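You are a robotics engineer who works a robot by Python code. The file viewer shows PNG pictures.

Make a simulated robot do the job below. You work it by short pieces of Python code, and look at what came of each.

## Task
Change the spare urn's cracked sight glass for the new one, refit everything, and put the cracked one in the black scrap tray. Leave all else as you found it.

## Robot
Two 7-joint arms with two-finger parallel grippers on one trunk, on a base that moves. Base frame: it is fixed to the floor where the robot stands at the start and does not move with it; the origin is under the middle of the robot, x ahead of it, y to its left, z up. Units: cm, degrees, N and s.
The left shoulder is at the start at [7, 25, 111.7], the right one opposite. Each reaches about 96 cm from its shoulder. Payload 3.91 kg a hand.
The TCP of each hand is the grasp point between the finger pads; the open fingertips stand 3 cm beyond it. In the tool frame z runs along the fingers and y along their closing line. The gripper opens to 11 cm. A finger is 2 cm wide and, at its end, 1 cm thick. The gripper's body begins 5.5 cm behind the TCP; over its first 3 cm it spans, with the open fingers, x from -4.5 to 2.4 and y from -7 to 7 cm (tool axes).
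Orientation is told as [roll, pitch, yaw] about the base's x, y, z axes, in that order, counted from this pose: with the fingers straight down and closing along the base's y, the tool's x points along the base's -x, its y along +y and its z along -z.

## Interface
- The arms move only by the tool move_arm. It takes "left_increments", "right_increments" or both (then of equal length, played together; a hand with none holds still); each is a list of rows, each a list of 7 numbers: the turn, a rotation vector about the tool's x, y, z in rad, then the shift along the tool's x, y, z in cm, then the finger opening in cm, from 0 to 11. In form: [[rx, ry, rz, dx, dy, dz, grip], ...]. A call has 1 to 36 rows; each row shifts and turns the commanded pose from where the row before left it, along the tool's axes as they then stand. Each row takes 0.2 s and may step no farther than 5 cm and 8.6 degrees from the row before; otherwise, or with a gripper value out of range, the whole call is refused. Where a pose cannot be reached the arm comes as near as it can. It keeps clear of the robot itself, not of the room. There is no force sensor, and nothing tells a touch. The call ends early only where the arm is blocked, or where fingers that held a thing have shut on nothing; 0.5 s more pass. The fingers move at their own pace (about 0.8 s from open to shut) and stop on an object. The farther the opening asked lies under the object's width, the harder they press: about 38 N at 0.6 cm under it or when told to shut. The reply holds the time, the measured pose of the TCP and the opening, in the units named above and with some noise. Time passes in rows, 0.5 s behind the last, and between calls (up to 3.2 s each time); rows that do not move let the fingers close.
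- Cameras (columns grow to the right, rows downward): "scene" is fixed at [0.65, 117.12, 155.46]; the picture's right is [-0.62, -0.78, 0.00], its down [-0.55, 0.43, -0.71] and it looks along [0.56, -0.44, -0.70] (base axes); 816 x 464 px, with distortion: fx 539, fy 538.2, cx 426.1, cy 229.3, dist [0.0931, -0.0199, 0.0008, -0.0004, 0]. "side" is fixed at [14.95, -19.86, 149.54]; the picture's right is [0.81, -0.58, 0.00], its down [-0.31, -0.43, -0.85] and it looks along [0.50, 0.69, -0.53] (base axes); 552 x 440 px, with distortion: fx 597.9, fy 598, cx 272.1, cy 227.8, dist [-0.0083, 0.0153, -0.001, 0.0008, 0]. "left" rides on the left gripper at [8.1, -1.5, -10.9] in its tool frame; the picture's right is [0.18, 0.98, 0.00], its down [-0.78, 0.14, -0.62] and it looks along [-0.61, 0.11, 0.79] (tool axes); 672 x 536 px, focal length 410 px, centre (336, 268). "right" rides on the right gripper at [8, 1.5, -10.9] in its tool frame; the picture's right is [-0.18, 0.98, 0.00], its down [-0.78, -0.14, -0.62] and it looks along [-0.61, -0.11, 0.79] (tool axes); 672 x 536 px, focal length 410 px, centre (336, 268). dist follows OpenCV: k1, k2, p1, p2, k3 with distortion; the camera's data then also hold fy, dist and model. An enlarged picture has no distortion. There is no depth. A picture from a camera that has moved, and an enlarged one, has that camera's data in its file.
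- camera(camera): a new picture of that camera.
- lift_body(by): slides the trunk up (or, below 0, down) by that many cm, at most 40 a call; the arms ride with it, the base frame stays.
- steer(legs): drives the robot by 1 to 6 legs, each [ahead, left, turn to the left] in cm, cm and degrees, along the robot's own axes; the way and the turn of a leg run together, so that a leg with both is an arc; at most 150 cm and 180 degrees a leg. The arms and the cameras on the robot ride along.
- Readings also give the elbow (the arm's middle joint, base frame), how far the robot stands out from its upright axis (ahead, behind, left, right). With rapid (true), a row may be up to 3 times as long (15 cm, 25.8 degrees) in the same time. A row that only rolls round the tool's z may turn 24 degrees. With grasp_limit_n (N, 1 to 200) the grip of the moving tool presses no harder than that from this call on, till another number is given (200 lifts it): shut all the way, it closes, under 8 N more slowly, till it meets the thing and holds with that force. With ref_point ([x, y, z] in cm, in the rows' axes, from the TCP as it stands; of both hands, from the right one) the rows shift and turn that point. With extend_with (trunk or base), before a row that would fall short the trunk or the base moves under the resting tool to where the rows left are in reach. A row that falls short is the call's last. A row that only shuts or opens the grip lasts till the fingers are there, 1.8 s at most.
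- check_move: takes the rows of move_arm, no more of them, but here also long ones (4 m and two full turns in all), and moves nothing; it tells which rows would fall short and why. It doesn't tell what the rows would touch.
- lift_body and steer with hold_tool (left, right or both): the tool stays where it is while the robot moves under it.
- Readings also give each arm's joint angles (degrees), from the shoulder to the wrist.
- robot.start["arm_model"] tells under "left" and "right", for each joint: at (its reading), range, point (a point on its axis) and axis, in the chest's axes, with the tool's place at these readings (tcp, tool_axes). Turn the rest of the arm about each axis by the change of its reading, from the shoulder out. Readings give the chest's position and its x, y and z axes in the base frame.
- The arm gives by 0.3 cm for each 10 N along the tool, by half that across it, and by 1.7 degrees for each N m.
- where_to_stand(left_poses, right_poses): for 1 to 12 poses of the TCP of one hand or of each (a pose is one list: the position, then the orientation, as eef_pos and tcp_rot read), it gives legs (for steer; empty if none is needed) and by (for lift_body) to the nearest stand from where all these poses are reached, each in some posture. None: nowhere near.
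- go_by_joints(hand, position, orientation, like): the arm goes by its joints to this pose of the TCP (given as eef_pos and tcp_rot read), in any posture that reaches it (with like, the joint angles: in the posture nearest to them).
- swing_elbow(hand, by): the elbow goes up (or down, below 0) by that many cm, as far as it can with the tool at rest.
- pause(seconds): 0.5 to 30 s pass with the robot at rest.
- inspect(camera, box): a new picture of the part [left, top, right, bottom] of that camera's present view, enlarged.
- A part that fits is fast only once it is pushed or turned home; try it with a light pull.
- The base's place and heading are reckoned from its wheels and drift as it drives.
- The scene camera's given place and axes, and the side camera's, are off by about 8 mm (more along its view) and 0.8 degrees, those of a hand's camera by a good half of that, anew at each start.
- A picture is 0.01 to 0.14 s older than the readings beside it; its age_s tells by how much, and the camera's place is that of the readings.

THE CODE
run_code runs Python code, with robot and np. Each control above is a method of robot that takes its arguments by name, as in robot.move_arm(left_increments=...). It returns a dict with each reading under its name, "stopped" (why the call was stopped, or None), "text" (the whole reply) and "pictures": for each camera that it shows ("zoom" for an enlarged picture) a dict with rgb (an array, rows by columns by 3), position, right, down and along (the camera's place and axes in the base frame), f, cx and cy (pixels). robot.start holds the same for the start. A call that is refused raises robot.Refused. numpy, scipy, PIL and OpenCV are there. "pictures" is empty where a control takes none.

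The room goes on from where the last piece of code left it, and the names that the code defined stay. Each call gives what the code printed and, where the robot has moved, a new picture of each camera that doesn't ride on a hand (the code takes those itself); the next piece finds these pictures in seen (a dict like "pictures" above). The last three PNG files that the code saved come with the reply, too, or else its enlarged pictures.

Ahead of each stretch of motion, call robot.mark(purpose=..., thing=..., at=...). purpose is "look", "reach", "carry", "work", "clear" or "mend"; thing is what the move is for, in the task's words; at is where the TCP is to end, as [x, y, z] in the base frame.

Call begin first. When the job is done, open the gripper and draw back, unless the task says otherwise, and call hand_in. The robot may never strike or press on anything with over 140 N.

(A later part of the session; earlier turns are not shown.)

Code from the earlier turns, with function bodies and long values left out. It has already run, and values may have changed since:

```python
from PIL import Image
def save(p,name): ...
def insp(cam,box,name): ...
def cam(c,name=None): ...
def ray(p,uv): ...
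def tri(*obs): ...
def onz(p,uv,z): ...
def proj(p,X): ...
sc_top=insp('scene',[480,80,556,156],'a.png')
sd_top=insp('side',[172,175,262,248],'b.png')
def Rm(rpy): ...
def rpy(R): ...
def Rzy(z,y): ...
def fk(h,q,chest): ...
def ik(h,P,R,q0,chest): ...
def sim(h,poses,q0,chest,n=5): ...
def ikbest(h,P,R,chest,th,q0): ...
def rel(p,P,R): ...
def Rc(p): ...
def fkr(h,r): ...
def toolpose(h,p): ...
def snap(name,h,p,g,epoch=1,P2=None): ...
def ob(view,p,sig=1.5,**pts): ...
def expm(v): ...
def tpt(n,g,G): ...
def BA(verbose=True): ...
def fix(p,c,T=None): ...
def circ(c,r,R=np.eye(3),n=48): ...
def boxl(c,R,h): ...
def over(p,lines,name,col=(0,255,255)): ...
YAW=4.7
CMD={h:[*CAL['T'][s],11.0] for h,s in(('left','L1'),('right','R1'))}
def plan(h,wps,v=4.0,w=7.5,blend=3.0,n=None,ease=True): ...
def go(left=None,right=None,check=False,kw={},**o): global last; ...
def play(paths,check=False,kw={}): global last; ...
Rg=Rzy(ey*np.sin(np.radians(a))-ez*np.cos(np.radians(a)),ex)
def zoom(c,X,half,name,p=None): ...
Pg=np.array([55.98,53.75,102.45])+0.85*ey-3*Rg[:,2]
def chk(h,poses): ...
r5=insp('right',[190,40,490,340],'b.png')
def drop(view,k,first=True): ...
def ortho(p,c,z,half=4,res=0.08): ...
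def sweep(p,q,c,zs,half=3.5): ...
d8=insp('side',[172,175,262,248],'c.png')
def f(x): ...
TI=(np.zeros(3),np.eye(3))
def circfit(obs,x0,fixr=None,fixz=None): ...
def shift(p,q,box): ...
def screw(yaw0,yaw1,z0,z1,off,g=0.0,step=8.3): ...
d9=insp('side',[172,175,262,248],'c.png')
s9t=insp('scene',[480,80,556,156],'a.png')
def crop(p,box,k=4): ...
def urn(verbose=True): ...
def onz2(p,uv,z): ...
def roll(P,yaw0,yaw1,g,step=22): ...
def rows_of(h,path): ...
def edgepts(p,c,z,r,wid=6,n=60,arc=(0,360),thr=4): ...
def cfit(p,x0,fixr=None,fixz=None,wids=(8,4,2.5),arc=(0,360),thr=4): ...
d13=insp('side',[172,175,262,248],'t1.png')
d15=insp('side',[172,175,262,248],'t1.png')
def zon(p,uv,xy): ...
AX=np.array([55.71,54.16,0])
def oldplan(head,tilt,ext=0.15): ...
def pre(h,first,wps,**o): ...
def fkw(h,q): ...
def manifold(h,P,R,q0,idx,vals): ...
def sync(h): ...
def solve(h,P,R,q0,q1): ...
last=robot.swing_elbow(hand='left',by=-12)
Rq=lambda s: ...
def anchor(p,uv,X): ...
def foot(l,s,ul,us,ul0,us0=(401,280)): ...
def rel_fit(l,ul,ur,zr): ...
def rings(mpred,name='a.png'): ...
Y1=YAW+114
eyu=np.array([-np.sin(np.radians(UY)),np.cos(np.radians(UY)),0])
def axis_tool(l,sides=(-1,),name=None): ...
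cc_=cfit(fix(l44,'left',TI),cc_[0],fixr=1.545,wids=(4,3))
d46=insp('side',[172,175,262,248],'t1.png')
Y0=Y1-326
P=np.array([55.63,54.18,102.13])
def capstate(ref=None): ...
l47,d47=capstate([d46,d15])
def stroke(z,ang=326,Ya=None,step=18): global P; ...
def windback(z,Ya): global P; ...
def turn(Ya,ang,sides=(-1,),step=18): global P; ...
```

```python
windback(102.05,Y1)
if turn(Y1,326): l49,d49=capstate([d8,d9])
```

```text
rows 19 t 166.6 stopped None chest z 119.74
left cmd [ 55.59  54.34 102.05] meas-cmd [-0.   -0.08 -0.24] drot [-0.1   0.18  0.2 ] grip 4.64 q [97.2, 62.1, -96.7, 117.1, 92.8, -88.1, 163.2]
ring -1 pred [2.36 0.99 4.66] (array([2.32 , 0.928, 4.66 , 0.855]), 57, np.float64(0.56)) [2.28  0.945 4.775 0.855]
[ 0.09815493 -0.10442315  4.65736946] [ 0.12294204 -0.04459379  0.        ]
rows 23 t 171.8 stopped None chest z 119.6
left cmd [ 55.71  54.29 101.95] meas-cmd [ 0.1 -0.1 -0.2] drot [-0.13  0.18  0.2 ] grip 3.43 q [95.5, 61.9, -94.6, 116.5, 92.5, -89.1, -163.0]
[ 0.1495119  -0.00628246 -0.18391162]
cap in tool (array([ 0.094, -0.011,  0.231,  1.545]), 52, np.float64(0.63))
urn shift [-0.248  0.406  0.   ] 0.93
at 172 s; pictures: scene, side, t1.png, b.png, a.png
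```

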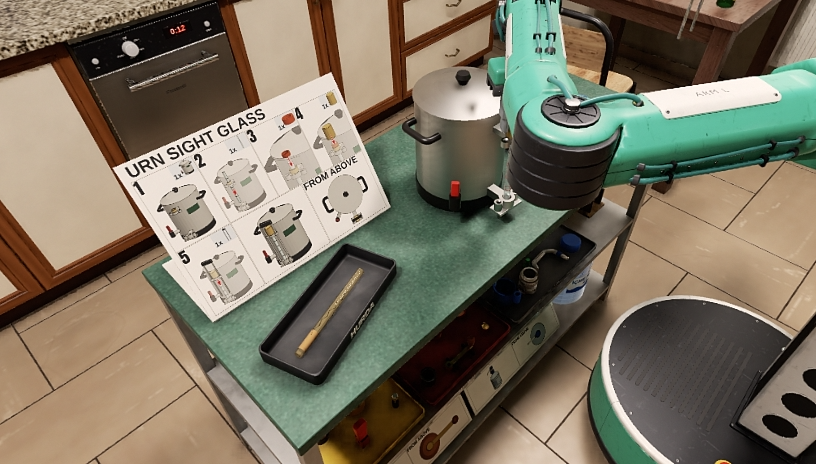

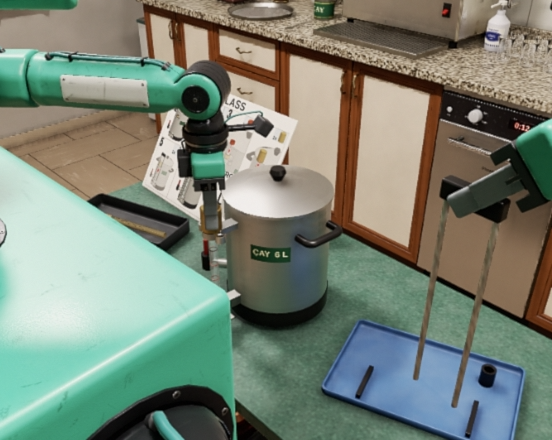

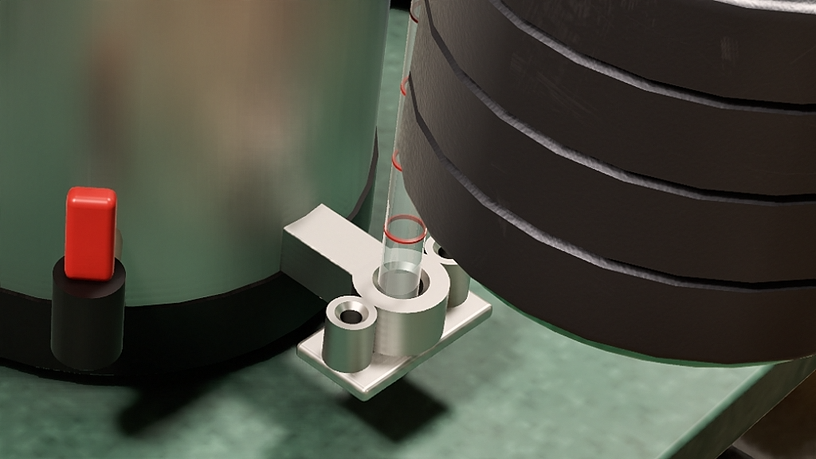

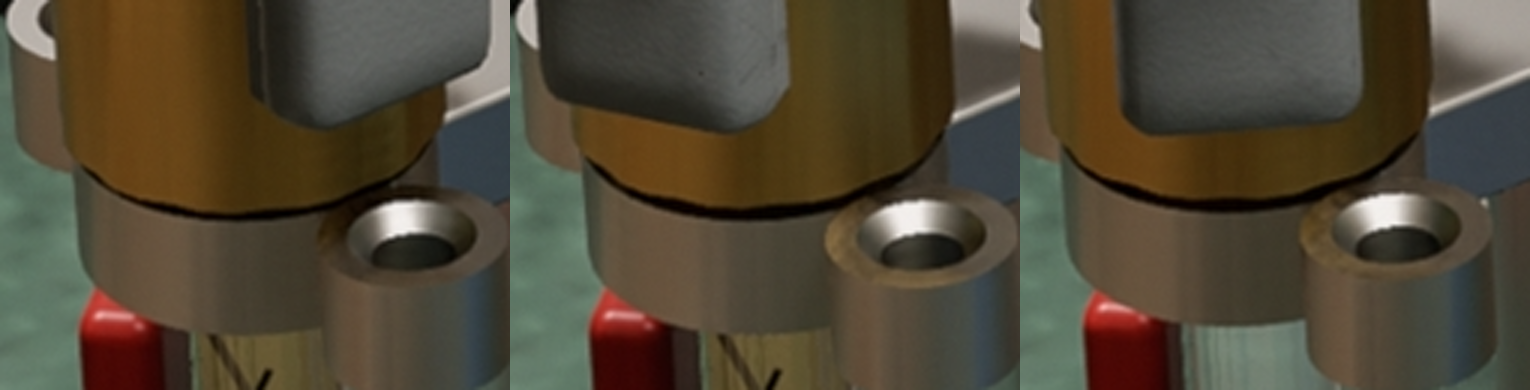

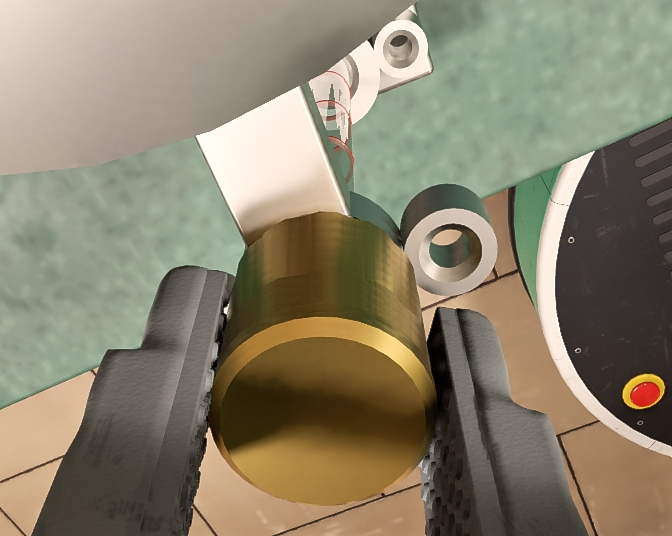

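```python
windback(102.0,Y1)
if turn(Y1,84,step=12): l50,d50=capstate([d8,d49])
```

```text
rows 19 t 176.2 stopped None chest z 119.4
left cmd [ 55.71  54.29 102.  ] meas-cmd [ 0.1  -0.14 -0.08] drot [-0.06  0.31  0.1 ] grip 4.62 q [98.6, 61.8, -97.7, 116.6, 93.6, -88.0, 162.9]
ring -1 pred [2.16 1.14 4.76] (array([2.236, 1.097, 4.765, 0.855]), 54, np.float64(0.44)) [2.222 1.104 4.806 0.855]
[0.01540372 0.06191431 4.75794617] [-0.0626993  -0.05188804  0.        ]
rows 11 t 179.0 stopped None chest z 119.2
left cmd [ 55.65  54.24 101.9 ] meas-cmd [ 0.14 -0.1  -0.14] drot [-0.06  0.08  0.4 ] grip 3.41 q [97.9, 61.8, -96.7, 116.6, 93.4, -88.6, 79.1]
[ 0.12832421 -0.02378987 -0.01362119]
cap in tool (array([ 0.061, -0.01 ,  0.446,  1.545]), 57, np.float64(0.39))
urn shift [-0.279  0.43   0.   ] 0.93
at 179 s; pictures: scene, side, t1.png, b.png, a.png
```

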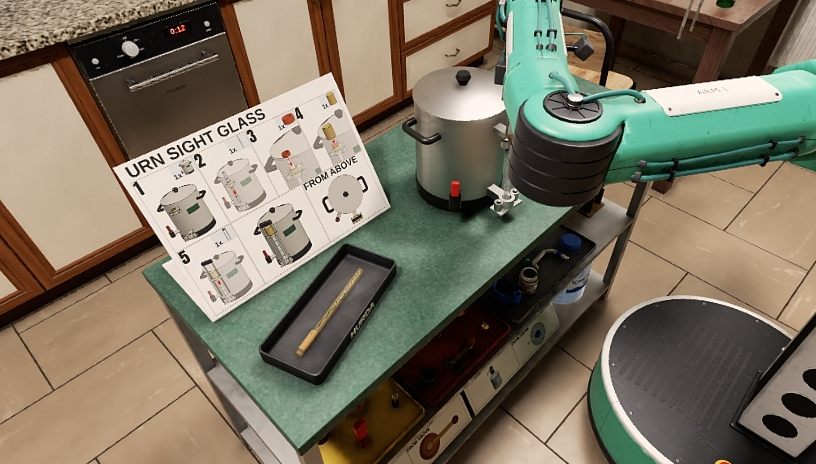

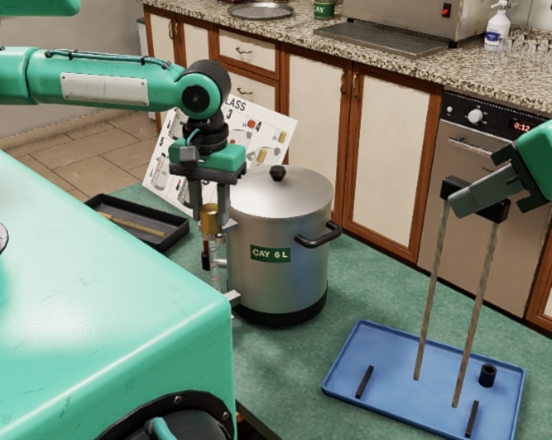

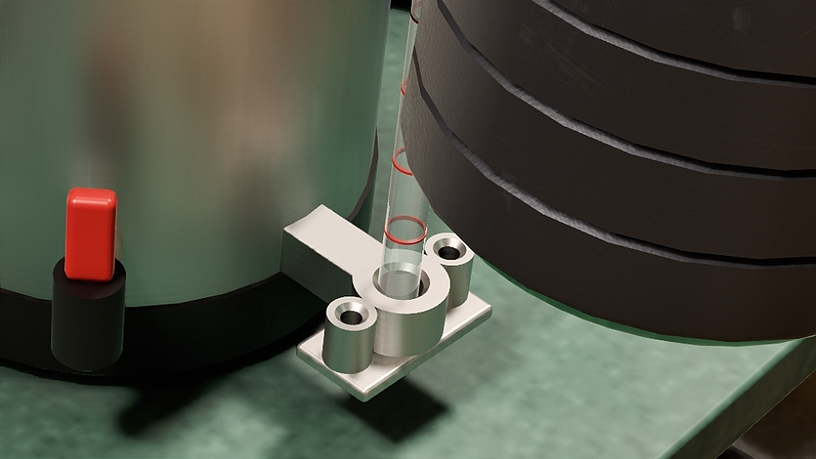

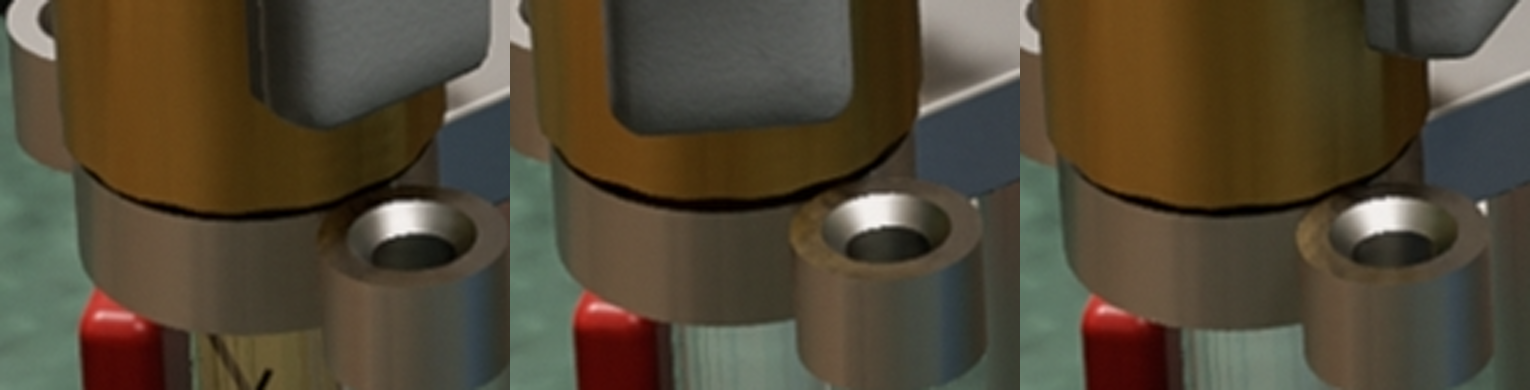

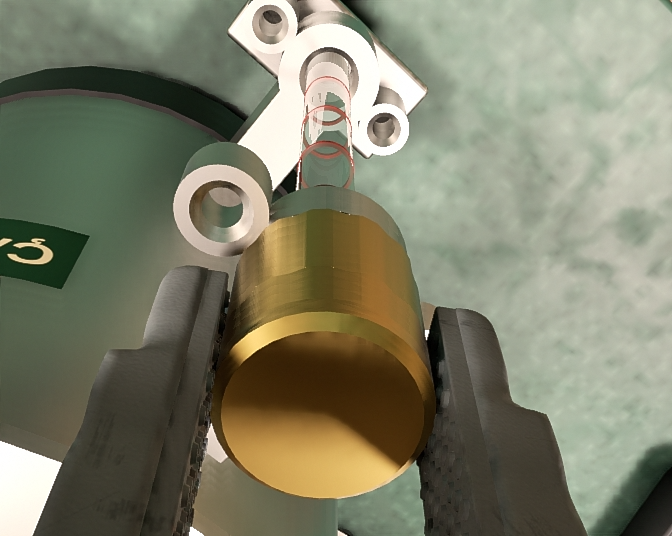

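```python
fa=insp('left',[280,125,390,215],'t1.png')
Pb=CMD['left'][0].copy()
play({'left':roll(Pb,Y1-84,Y1-112,0,7)})
fb=insp('left',[280,125,390,215],'t1.png')
l51,d51=capstate([d8,d50])
Image.fromarray(np.hstack([np.asarray(p['rgb']).astype(np.uint8) for p in(fa,fb)])).save('a.png')
```

```text
rows 6 t 180.4 stopped None chest z 119.96
left cmd [ 55.65  54.24 101.9 ] meas-cmd [ 0.19 -0.13 -0.04] drot [-0.01  0.1   1.  ] grip 3.43 q [95.8, 61.9, -95.3, 116.7, 92.3, -88.6, 51.9]
[ 0.26462168 -0.11428556 -0.04685425]
cap in tool (array([ 0.173, -0.025,  0.351,  1.545]), 58, np.float64(1.02))
urn shift [-0.279  0.431  0.   ] 0.93
at 180 s; pictures: scene, side, t1.png, b.png, a.png
```

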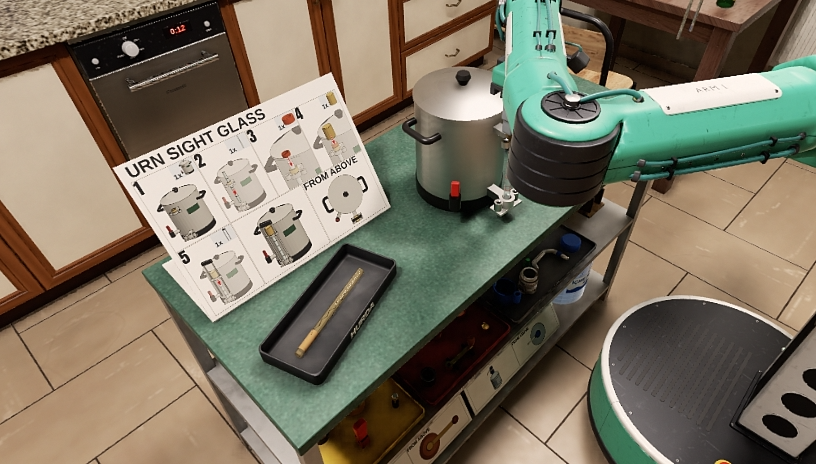

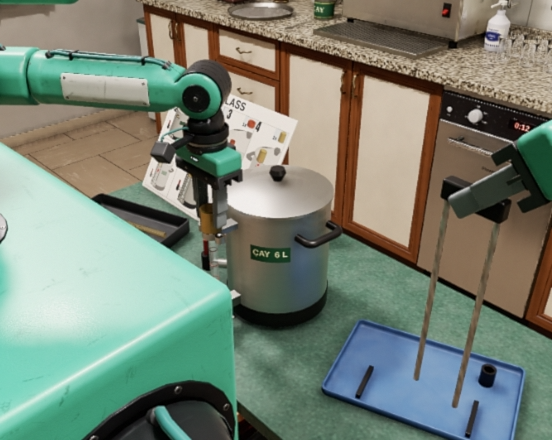

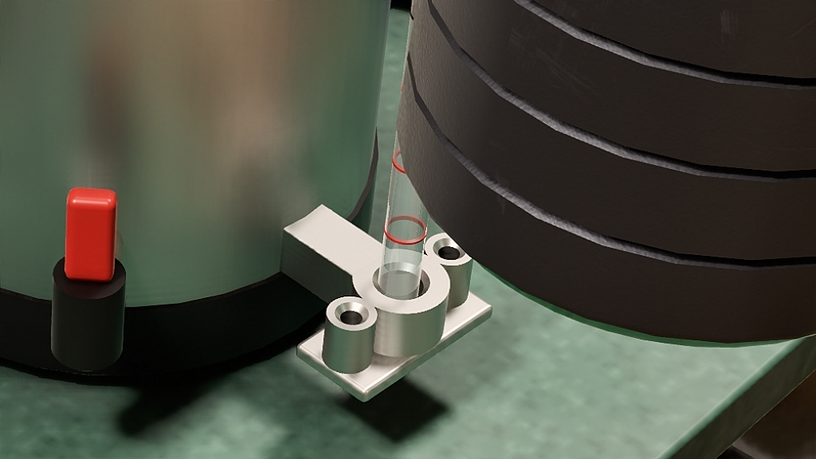

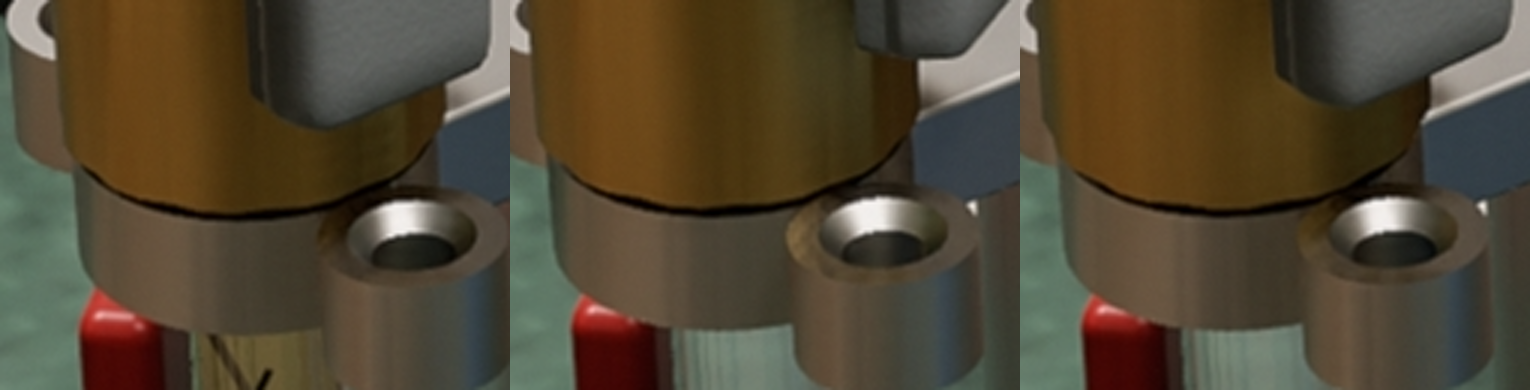

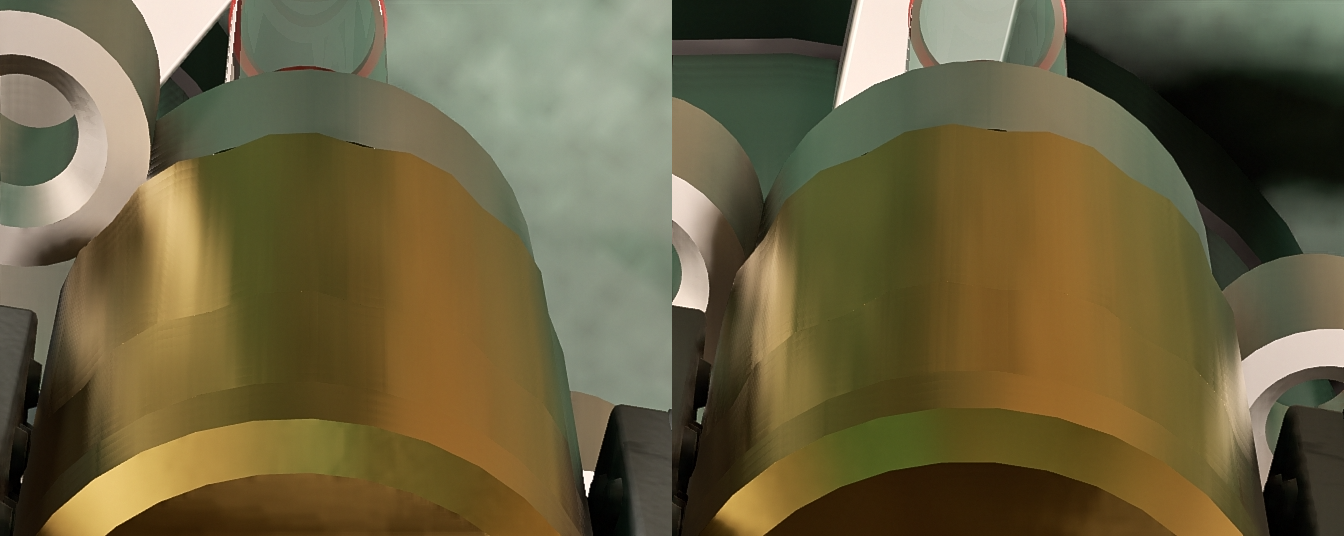

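```python
r52=insp('right',[190,40,490,340],'t1.png');print('guard in hand',shift(r5,r52,(285,180,380,470)))
dR=expm([0,0,np.radians(-1.1)]);C0=np.array([56.03,53.70,0])
Rg2=dR@Rg;Pg2=AX+dR@(Pg-C0);print(Pg2)
PLw=np.array([38,55,113.]);RLw=Rm([0,-13,YAW])
P0,Rr,_=CMD['left']
pl_=pre('left',[(P0,Rr,5.0),(P0,Rr,5.0)],[(P0+[0,0,6],Rr,5.2,2),(PLw,RLw,11,3.5)],blend=2)
pr_=plan('right',[(Pg2+[0,0,26],Rg2,0,4.2),(Pg2+[0,0,22.8],Rg2,0,1.5)],blend=3)
print([(P-Pg2).round(1).tolist() for P,R,g in pr_[-8:]])
robot.mark(purpose='clear',thing='brass cap of the sight glass',at=PLw.tolist())
t=robot.check_move(left_increments=rows_of('left',pl_))['text'];print(t)
if t.startswith('every'):
    play({'left':pl_})
    s52t=insp('scene',[480,80,556,156],'t1.png');d52=insp('side',[172,175,262,248],'t1.png')
    robot.mark(purpose='carry',thing='sight glass guard',at=Pg2.round(1).tolist())
    t=robot.check_move(right_increments=rows_of('right',pr_+[(Pg2,Rg2,0)]))['text'];print(t)
    if t.startswith('every'):
        play({'right':pr_})
        l53=zoom('left',AX+[0,0,100],5,'a.png');d53=insp('side',[172,175,262,248],'b.png');s53=insp('scene',[480,80,556,156],'c.png')
```

```text
guard in hand (array([ 0.03, -0.01], dtype=float32), 0.98)
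[ 55.74079595  52.94213897 104.57132034]
[[-0.2, -13.4, 24.7], [-0.1, -9.3, 25.1], [-0.1, -5.3, 25.5], [-0.0, -2.3, 25.4], [-0.0, -0.5, 24.7], [-0.0, -0.0, 23.8], [-0.0, -0.0, 23.1], [-0.0, -0.0, 22.8]]
left hand would fall short: row 13 (row 13: joint 4 at its end (1 is at the shoulder); short by 1.0 cm and 1.0 degrees; the last pose is in reach with the trunk moved by -5.0 cm; with extend_with the robot looks for a place from which the rows are in reach)
at 180 s; pictures: scene, side, t1.png
```

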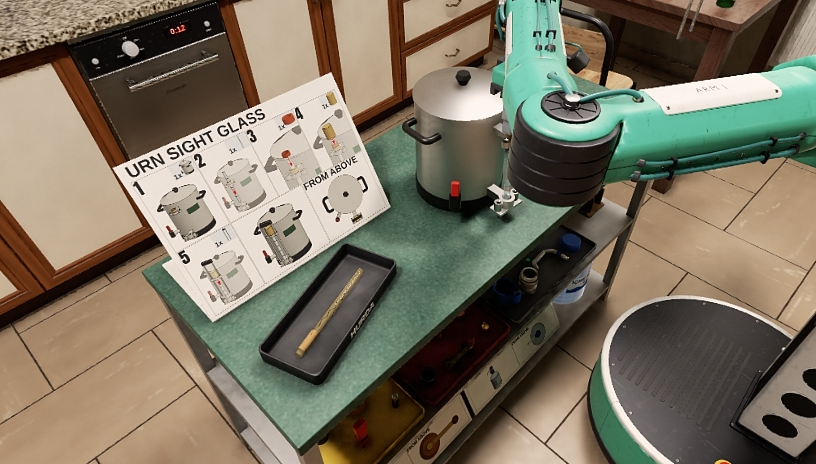

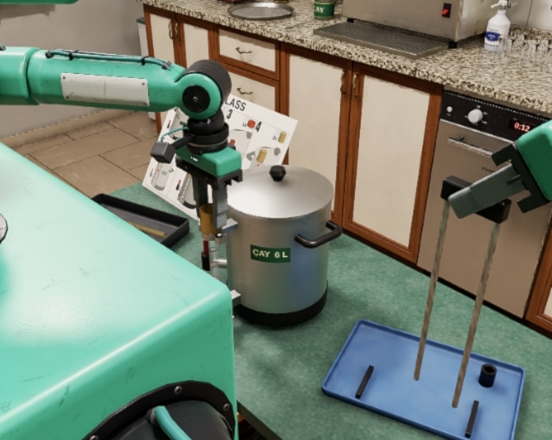

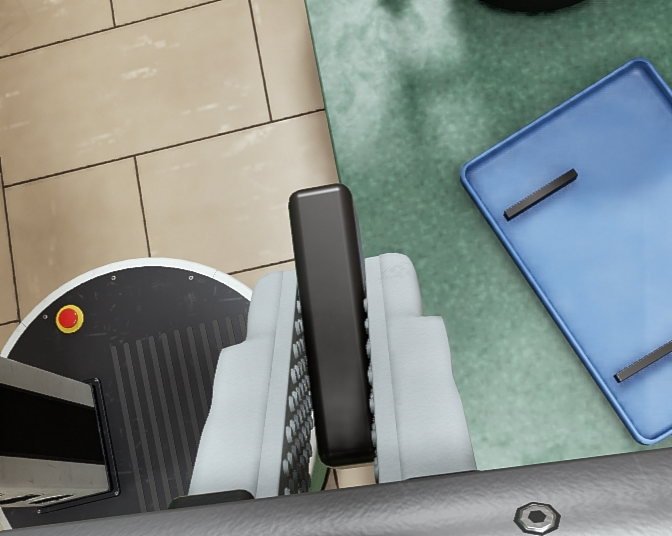

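```python
PLw=np.array([39,56,118.]);RLw=Rm([0,-8,YAW])
pl_=pre('left',[(P0,Rr,5.0)],[(P0+[0,0,6],Rr,5.2,2),(PLw,RLw,11,3.5)],blend=2)
pr2_=[tuple(CMD['right'])]*4+pr_
N=len(pr2_);t=robot.check_move(left_increments=rows_of('left',pl_+[pl_[-1]]*(N-len(pl_))),right_increments=rows_of('right',pr2_))['text'];print(len(pl_),N,t)
if t.startswith('every'):
    robot.mark(purpose='clear',thing='brass cap of the sight glass',at=PLw.tolist())
    play({'left':pl_[:1]})
    robot.mark(purpose='carry',thing='sight glass guard',at=Pg2.round(1).tolist())
    play({'left':pl_[1:],'right':pr2_[1:]})
    l53=zoom('left',AX+[0,0,100],5,'a.png');d53=insp('side',[172,175,262,248],'b.png');s53=insp('scene',[480,80,556,156],'c.png')
```

```text
12 21 every row is in reach
rows 1 t 181.0 stopped None chest z 119.95
left cmd [ 55.65  54.24 101.9 ] meas-cmd [ 0.07  0.02 -0.17] drot [-0.01  0.1   0.2 ] grip 5.02 q [95.7, 61.9, -95.3, 116.9, 92.3, -88.5, 51.2]
rows 20 t 186.2 stopped None chest z 119.85
left cmd [ 39.  56. 118.] meas-cmd [-0.08 -0.28 -0.27] drot [-0.3   0.07  0.46] grip 11.0 q [114.9, 82.1, -79.8, 137.8, 112.6, -105.2, 54.0]
right cmd [ 55.74  52.94 127.37] meas-cmd [ 0.09 -0.04 -0.23] drot [-0.01  0.21  0.01] grip 1.31 q [98.3, -6.6, -67.0, 79.5, -89.7, 68.1, 5.6]
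at 186 s; pictures: scene, side, a.png, b.png, c.png
```

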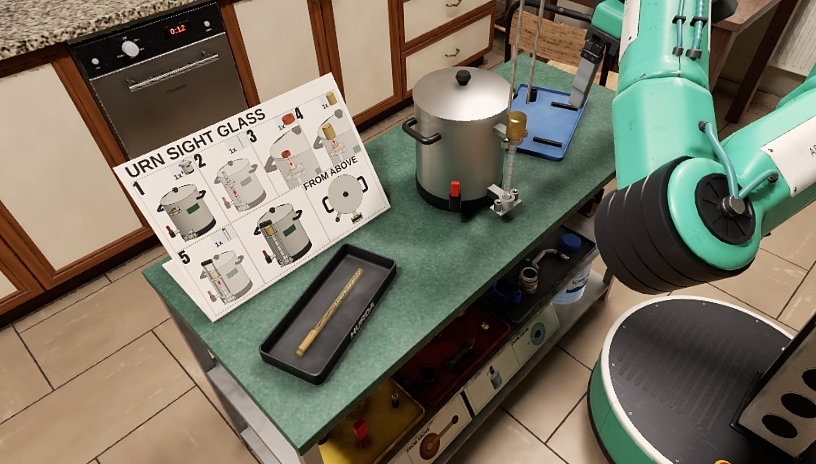

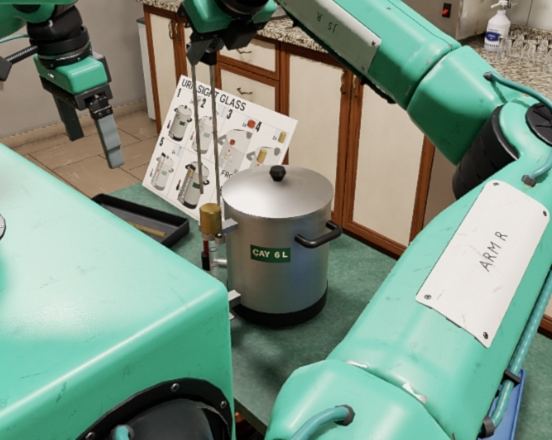

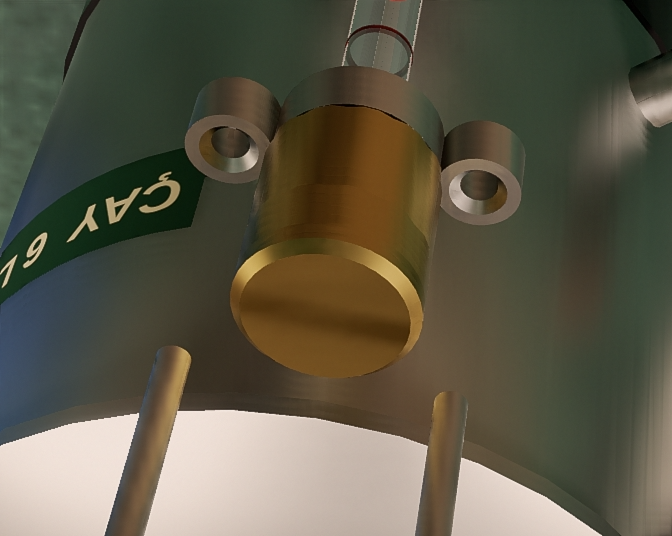

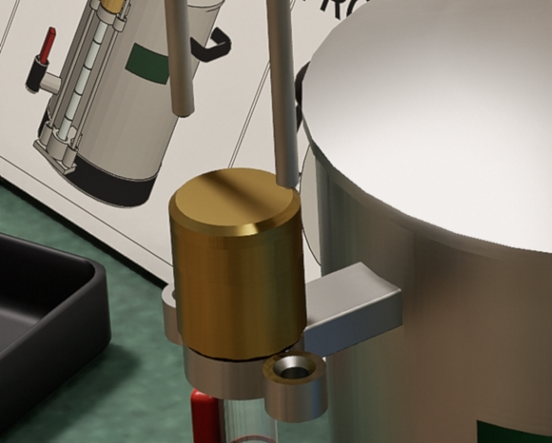

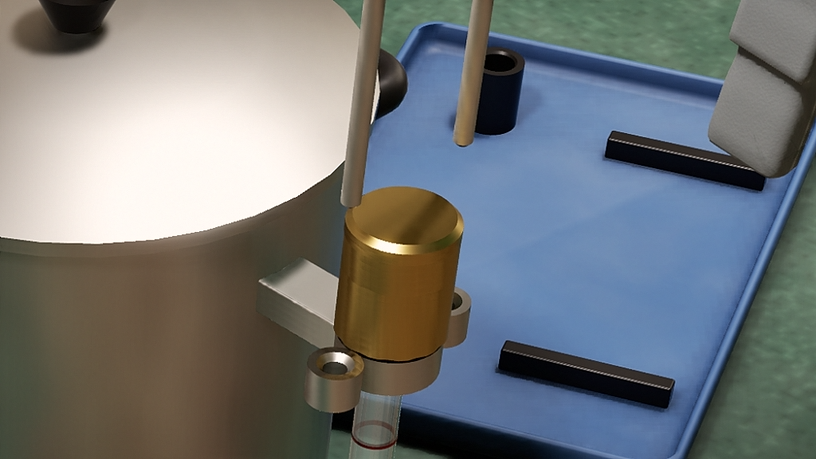

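```python
RUL=AX+2.45*eyu+[0,0,97.19];RUR=AX-2.45*eyu+[0,0,97.19]
def anch(q,X):
    c=cfit(q,[*X,.855],fixz=X[2],fixr=.855,wids=(5,3,2,1.5));return anchor(q,proj(q,c[0][:3]),X),c
def upper(l,d,s):
    out=[]
    for q,X in((fix(l,'left'),RUL),(fix(d,'side'),RUR),(fix(s,'scene'),RUL)):
        a,c=anch(q,X);print((c[0][:3]-X).round(2),c[1:]);out.append(a)
    return out
cs=upper(l53,d53,s53);print('other ring',onz2(cs[0],(226.5,148.5),97.19)-RUR)
for nm,X,uv in(('L',RUL,[(450,402),(183,111),(350,201)]),('R',RUR,[(173,357),(287,183),(464,141)])):
    Y,e=tri(*zip(cs,uv));print(nm,Y-X,e)
def gapw(p,xs,y0,y1):
    A=np.asarray(p['rgb']).astype(float)[...,0];w=[]
    for x in xs:
        col=A[y0:y1,x];i=int(np.argmin(col));a,b=col[i-5],col[i+5];ref=np.r_[np.full(5,a),(a+b)/2,np.full(5,b)];w.append((1-col[i-5:i+6]/ref).sum())
    return np.mean(w).round(2)
print('gap px: start',gapw(sd_top,range(225,275),345,378),gapw(d8,range(220,270),345,378),'120deg',gapw(d9,range(220,270),345,378),'now',gapw(d53,range(207,257),343,376))
print('scene: start',gapw(sc_top,range(372,425),335,366),'120deg',gapw(s9t,range(370,423),338,369),'now',gapw(s53,range(370,423),343,374))
Image.fromarray(np.vstack([np.hstack([crop(p,(170,310,330,410),3) for p in(sd_top,d53)]),np.hstack([crop(p,(310,300,470,400),3) for p in(sc_top,s53)])])).save('a.png')
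```

```text
[-0.   -0.08  0.  ] (52, np.float64(0.27))
[-0.02  0.06  0.  ] (53, np.float64(0.96))
[ 0.03 -0.    0.  ] (56, np.float64(0.96))
other ring [-0.02743616 -0.04246748  0.        ]
L [0.13450432 0.00552903 5.65      ] [0.0, 0.0, 0.0]
R [ 0.07549568 -0.01552903  5.61      ] [0.03, 0.01, 0.03]
gap px: start 2.6 2.6 120deg 4.01 now 2.5
scene: start 2.23 120deg 3.48 now 2.2
at 186 s; pictures: a.png
```

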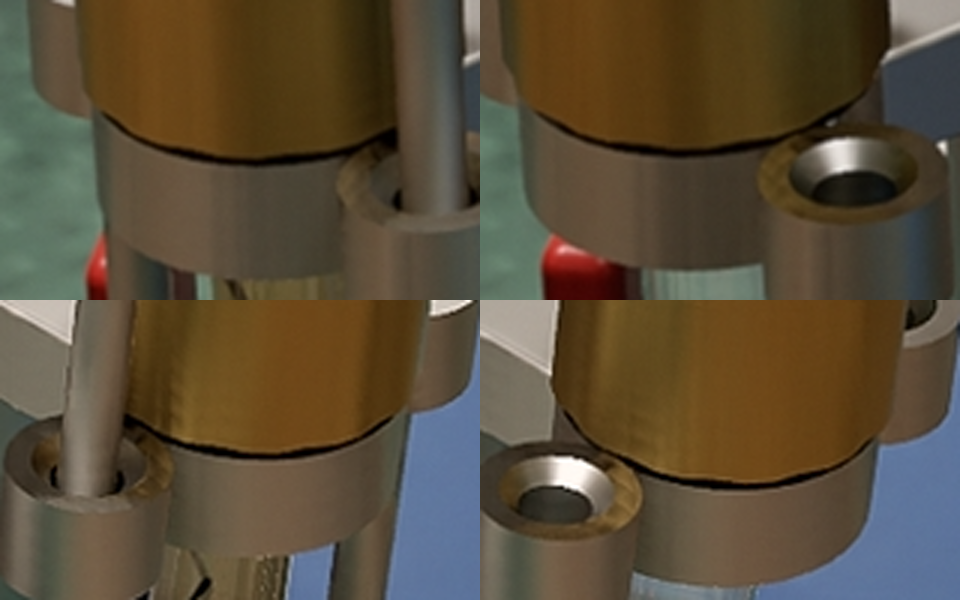

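```python
robot.mark(purpose='work',thing='sight glass guard',at=Pg2.round(1).tolist())
dR=expm([0,0,np.radians(.6)]);Rg2=dR@Rg2;Pg2=AX+dR@(Pg2-AX)+[-.09,0,0]
go(right=[(Pg2+[0,0,17.9],Rg2,0)],v=1.3,blend=1.5)
l54=zoom('left',AX+[0,0,100],5,'a.png');d54=insp('side',[172,175,262,248],'b.png');s54=insp('scene',[480,80,556,156],'c.png')
cs=upper(l54,d54,s54)
for q,n in zip(cs,'abc'): over(q,[circ(X+[0,0,.72],.28) for X in(RUL,RUR)],n+'.png')
Image.fromarray(np.hstack([np.array(Image.open(n+'.png').crop(b).resize((570,450),Image.BICUBIC)) for n,b in(('b',(150,260,340,410)),('c',(295,250,485,400)))])).save('b.png')
```

```text
rows 6 t 187.9 stopped None chest z 119.85
right cmd [ 55.66  52.94 122.47] meas-cmd [ 0.31 -0.1  -0.04] drot [-0.12  0.35 -0.15] grip 1.31 q [94.2, -5.4, -70.1, 82.8, -92.5, 65.0, 5.9]
[ 0.   -0.08  0.  ] (45, np.float64(0.46))
[-0.01  0.06  0.  ] (50, np.float64(1.09))
[ 0.03 -0.01  0.  ] (49, np.float64(1.0))
at 188 s; pictures: scene, side, a.png, c.png, b.png
```

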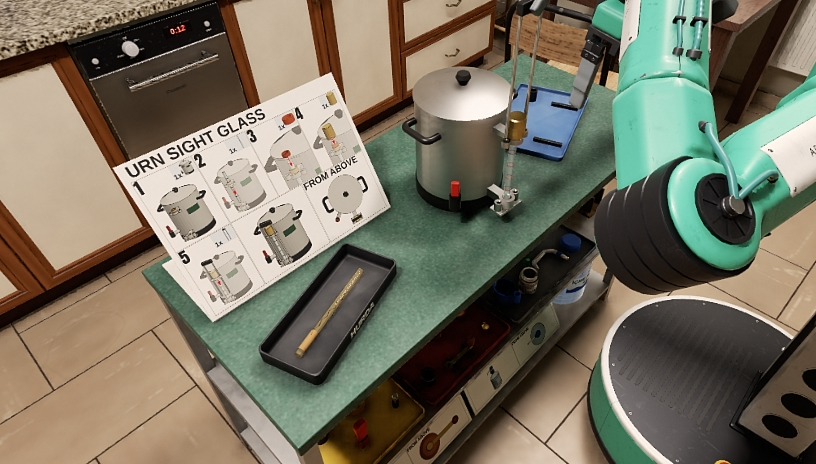

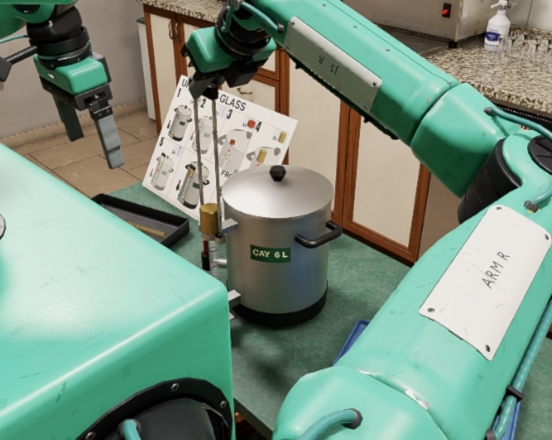

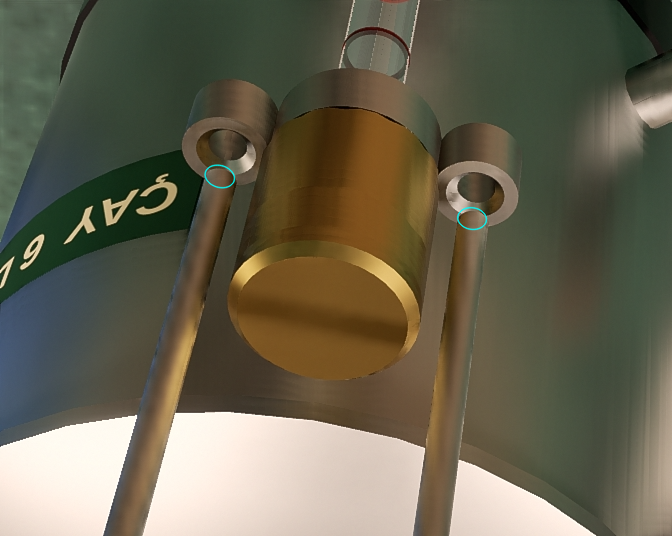

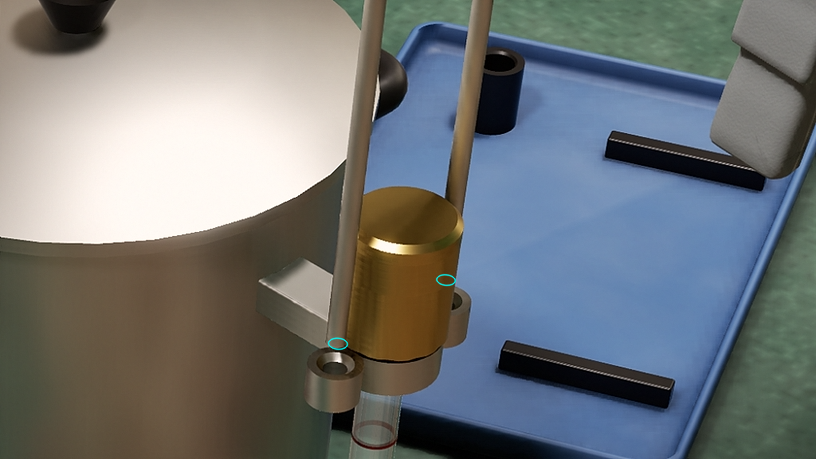

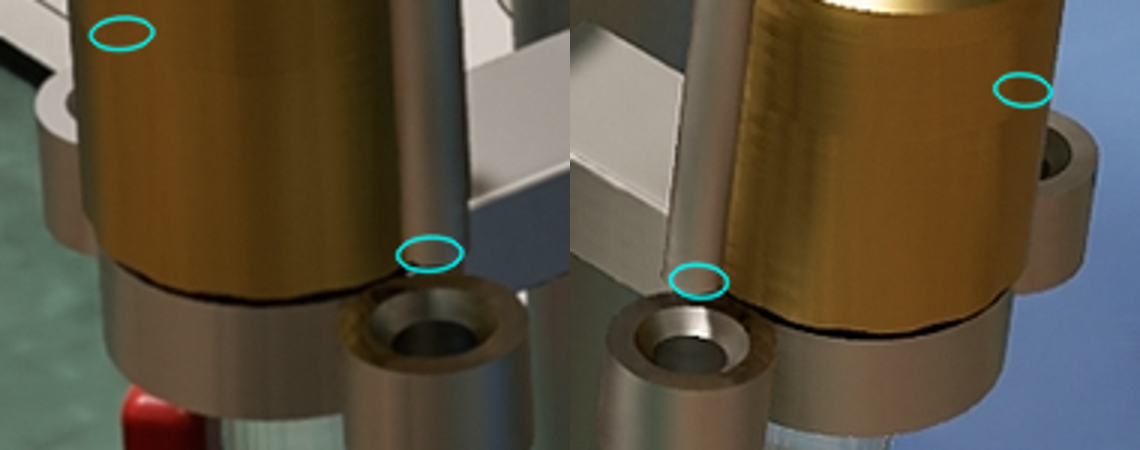

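```python
dd=insp('side',[165,95,255,168],'a.png');ss=insp('scene',[485,10,561,86],'b.png')
qd=fix(dd,'side');qd['position']=cs[1]['position'];qs=fix(ss,'scene');qs['position']=cs[2]['position']
for q,n in((qd,'a'),(qs,'b')): over(q,[circ(X+[0,0,h],.28) for X in(RUL,RUR) for h in(10,14,18)],n+'.png')
Image.fromarray(np.hstack([np.array(Image.open(n+'.png').crop(b).resize((600,900),Image.BICUBIC)) for n,b in(('a',(170,100,370,400)),('b',(320,100,520,400)))])).save('c.png')
```

```text
at 188 s; pictures: a.png, b.png, c.png
```

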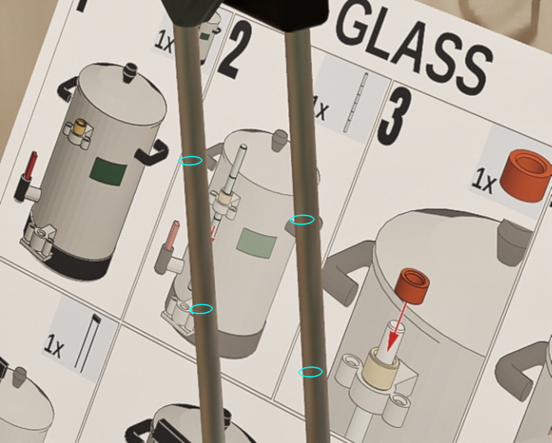

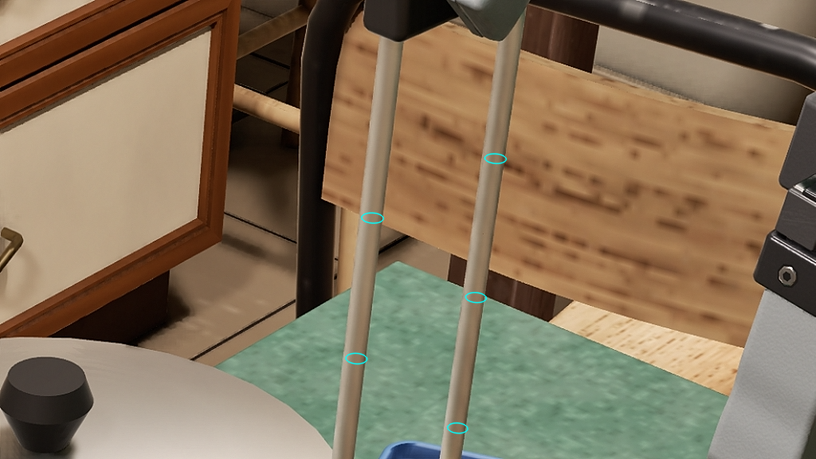

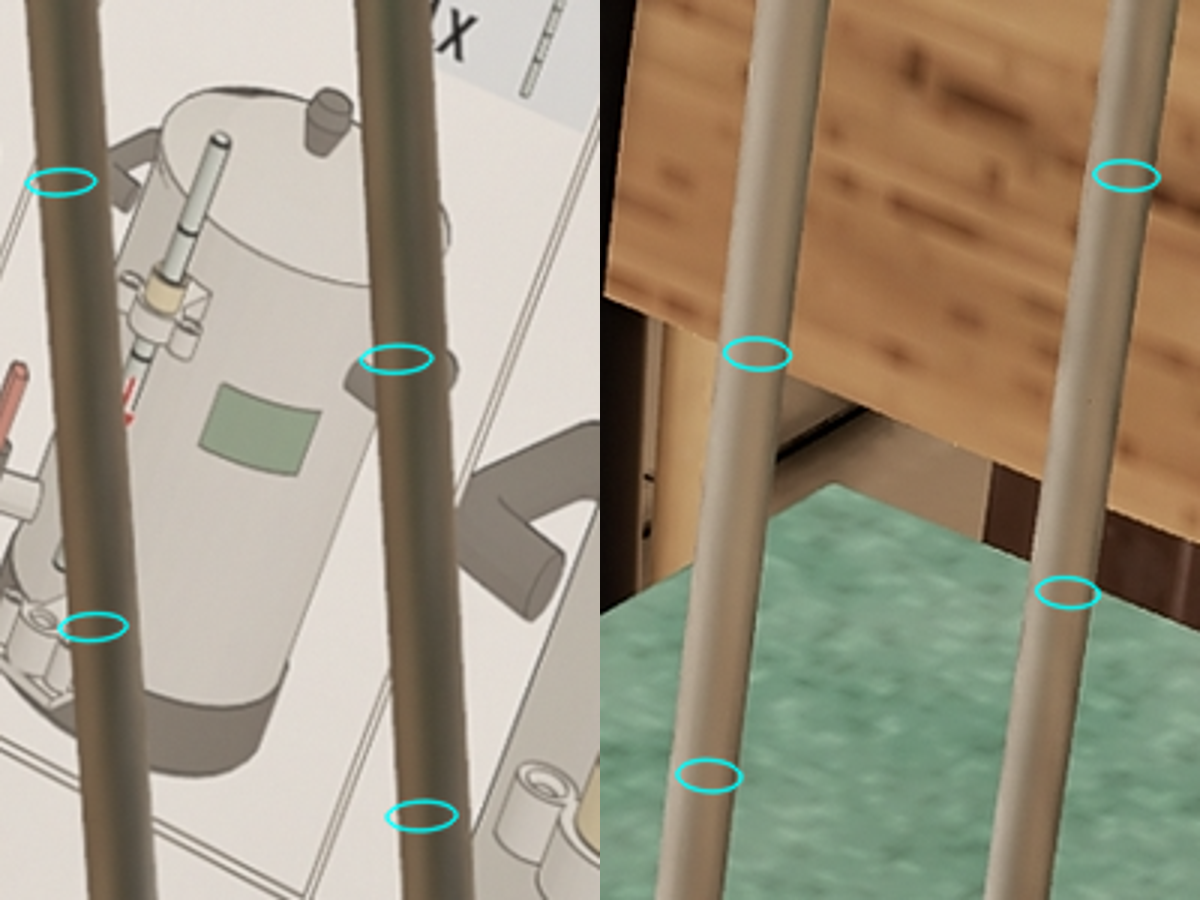

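```python
Pg3=Pg2+[-.08,.04,0];Rg3=expm([0,np.radians(-.12),0])@Rg2
go(right=[(Pg3+[.02,0,16.4],Rg3,0)],v=.5,blend=1)
ra=insp('right',[190,40,490,340],'t1.png');sh=shift(r5,ra,(285,180,380,470));print(sh)
if last['right_eef_pos'][2]-CMD['right'][0][2]<.25 and abs(sh[0]).max()<3:
    go(right=[(Pg3+[0,0,14],Rg3,0,1.2),(Pg3+[0,0,3.0],Rg3,0,1.8)],blend=2)
l55=zoom('left',AX+[0,0,82],5,'a.png');s55=insp('scene',[470,150,546,226],'b.png');l55t=zoom('left',AX+[0,0,100],5,'c.png')
RLL=RUL-[0,0,15.15];RLR=RUR-[0,0,15.15]
for q,n in((fix(l55,'left'),'a'),(fix(s55,'scene'),'b')):
    a,c=anch(q,RLL);print(c[0][:3]-RLL,c[1:]);over(a,[circ(X+[0,0,.97],.28) for X in(RLL,RLR)]+[circ(X,.855) for X in(RLL,RLR)],n+'.png')
```

```text
rows 5 t 189.3 stopped None chest z 119.85
right cmd [ 55.6   52.98 120.97] meas-cmd [ 0.03 -0.03 -0.17] drot [-0.1   0.18 -0.23] grip 1.31 q [93.0, -5.1, -71.2, 84.1, -93.7, 63.9, 6.6]
(array([-0.07,  0.26], dtype=float32), 0.9)
rows 11 t 191.9 stopped None chest z 119.85
right cmd [ 55.58  52.98 107.57] meas-cmd [ 0.08 -0.12  0.04] drot [-0.11  0.32 -0.09] grip 1.31 q [82.6, -2.9, -79.9, 88.1, -103.0, 55.3, 7.2]
[-0.03649568 -0.07847097  0.        ] (52, np.float64(0.42))
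[-0.00549568  0.05152903  0.        ] (53, np.float64(0.95))
at 192 s; pictures: scene, side, c.png, a.png, b.png
```

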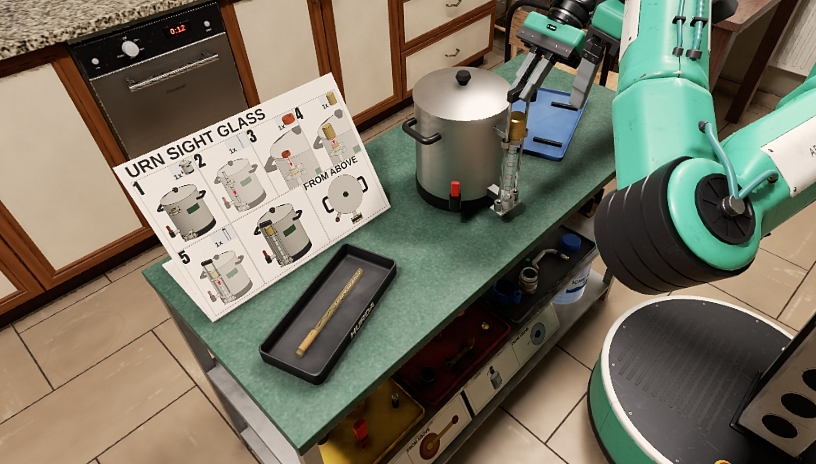

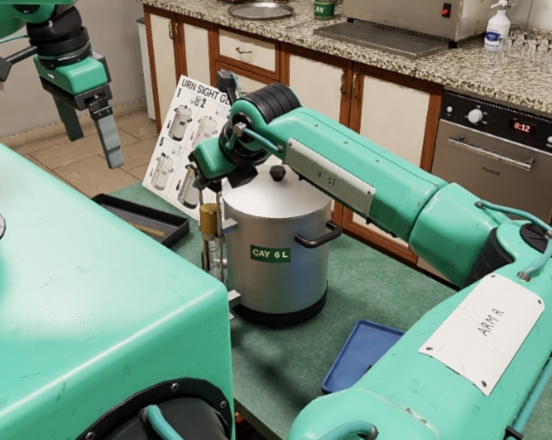

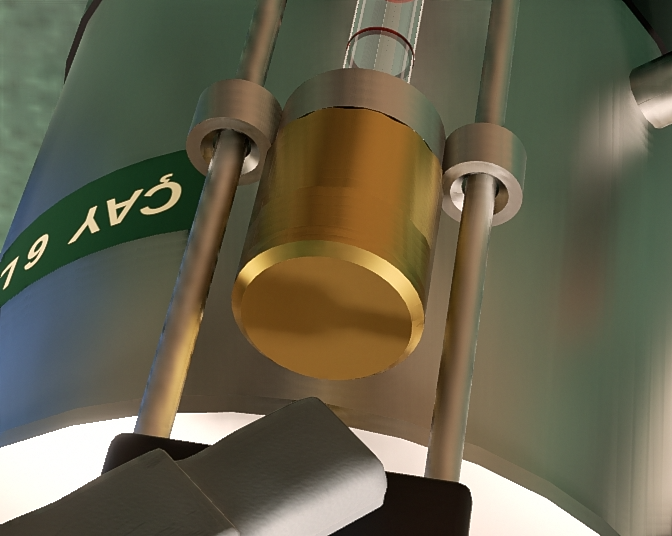

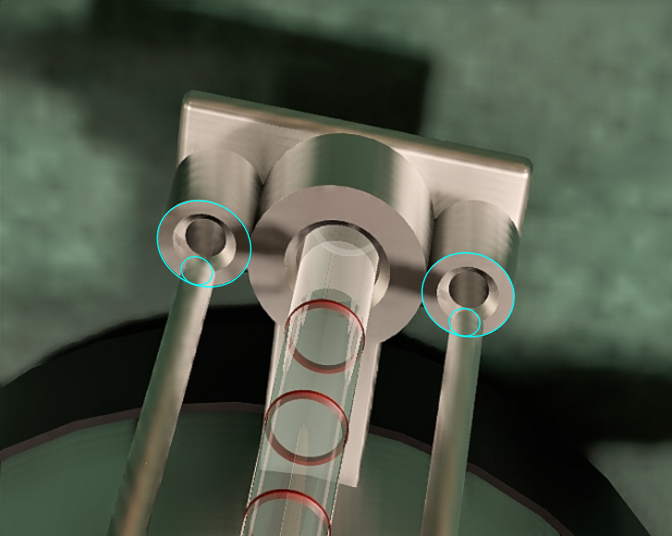

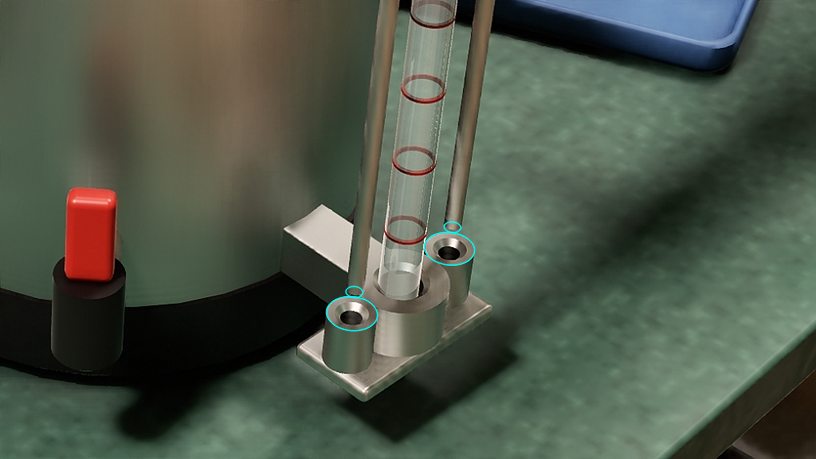

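```python
go(right=[(Pg3+[0,.03,-.28],Rg3,0)],v=.6,blend=1.5)
print(toolpose('right',cam('right'))[0]-CMD['right'][0])
ra=insp('right',[190,40,490,340],'t1.png');print(shift(r5,ra,(285,180,380,470)))
l56=zoom('left',AX+[0,0,82],5,'a.png');s56=insp('scene',[470,150,546,226],'b.png');s56t=insp('scene',[480,80,556,156],'c.png')
print('handle',shift(sc_top,s56t,(328,160,385,228)),'ring',shift(sc_top,s56t,(305,340,368,405)))
```

```text
rows 7 t 193.5 stopped None chest z 119.86
right cmd [ 55.58  53.01 104.29] meas-cmd [ 0.04 -0.04  0.31] drot [-0.1   0.18 -0.23] grip 1.31 q [80.3, -2.8, -82.0, 88.0, -105.4, 53.4, 7.3]
[ 0.09809794 -0.03848849  0.3269915 ]
(array([-0.04,  0.32], dtype=float32), 0.86)
handle (array([-1.74, 10.96], dtype=float32), 0.91) ring (array([-3.25,  9.65], dtype=float32), 0.82)
at 194 s; pictures: scene, side, a.png, b.png, c.png
```

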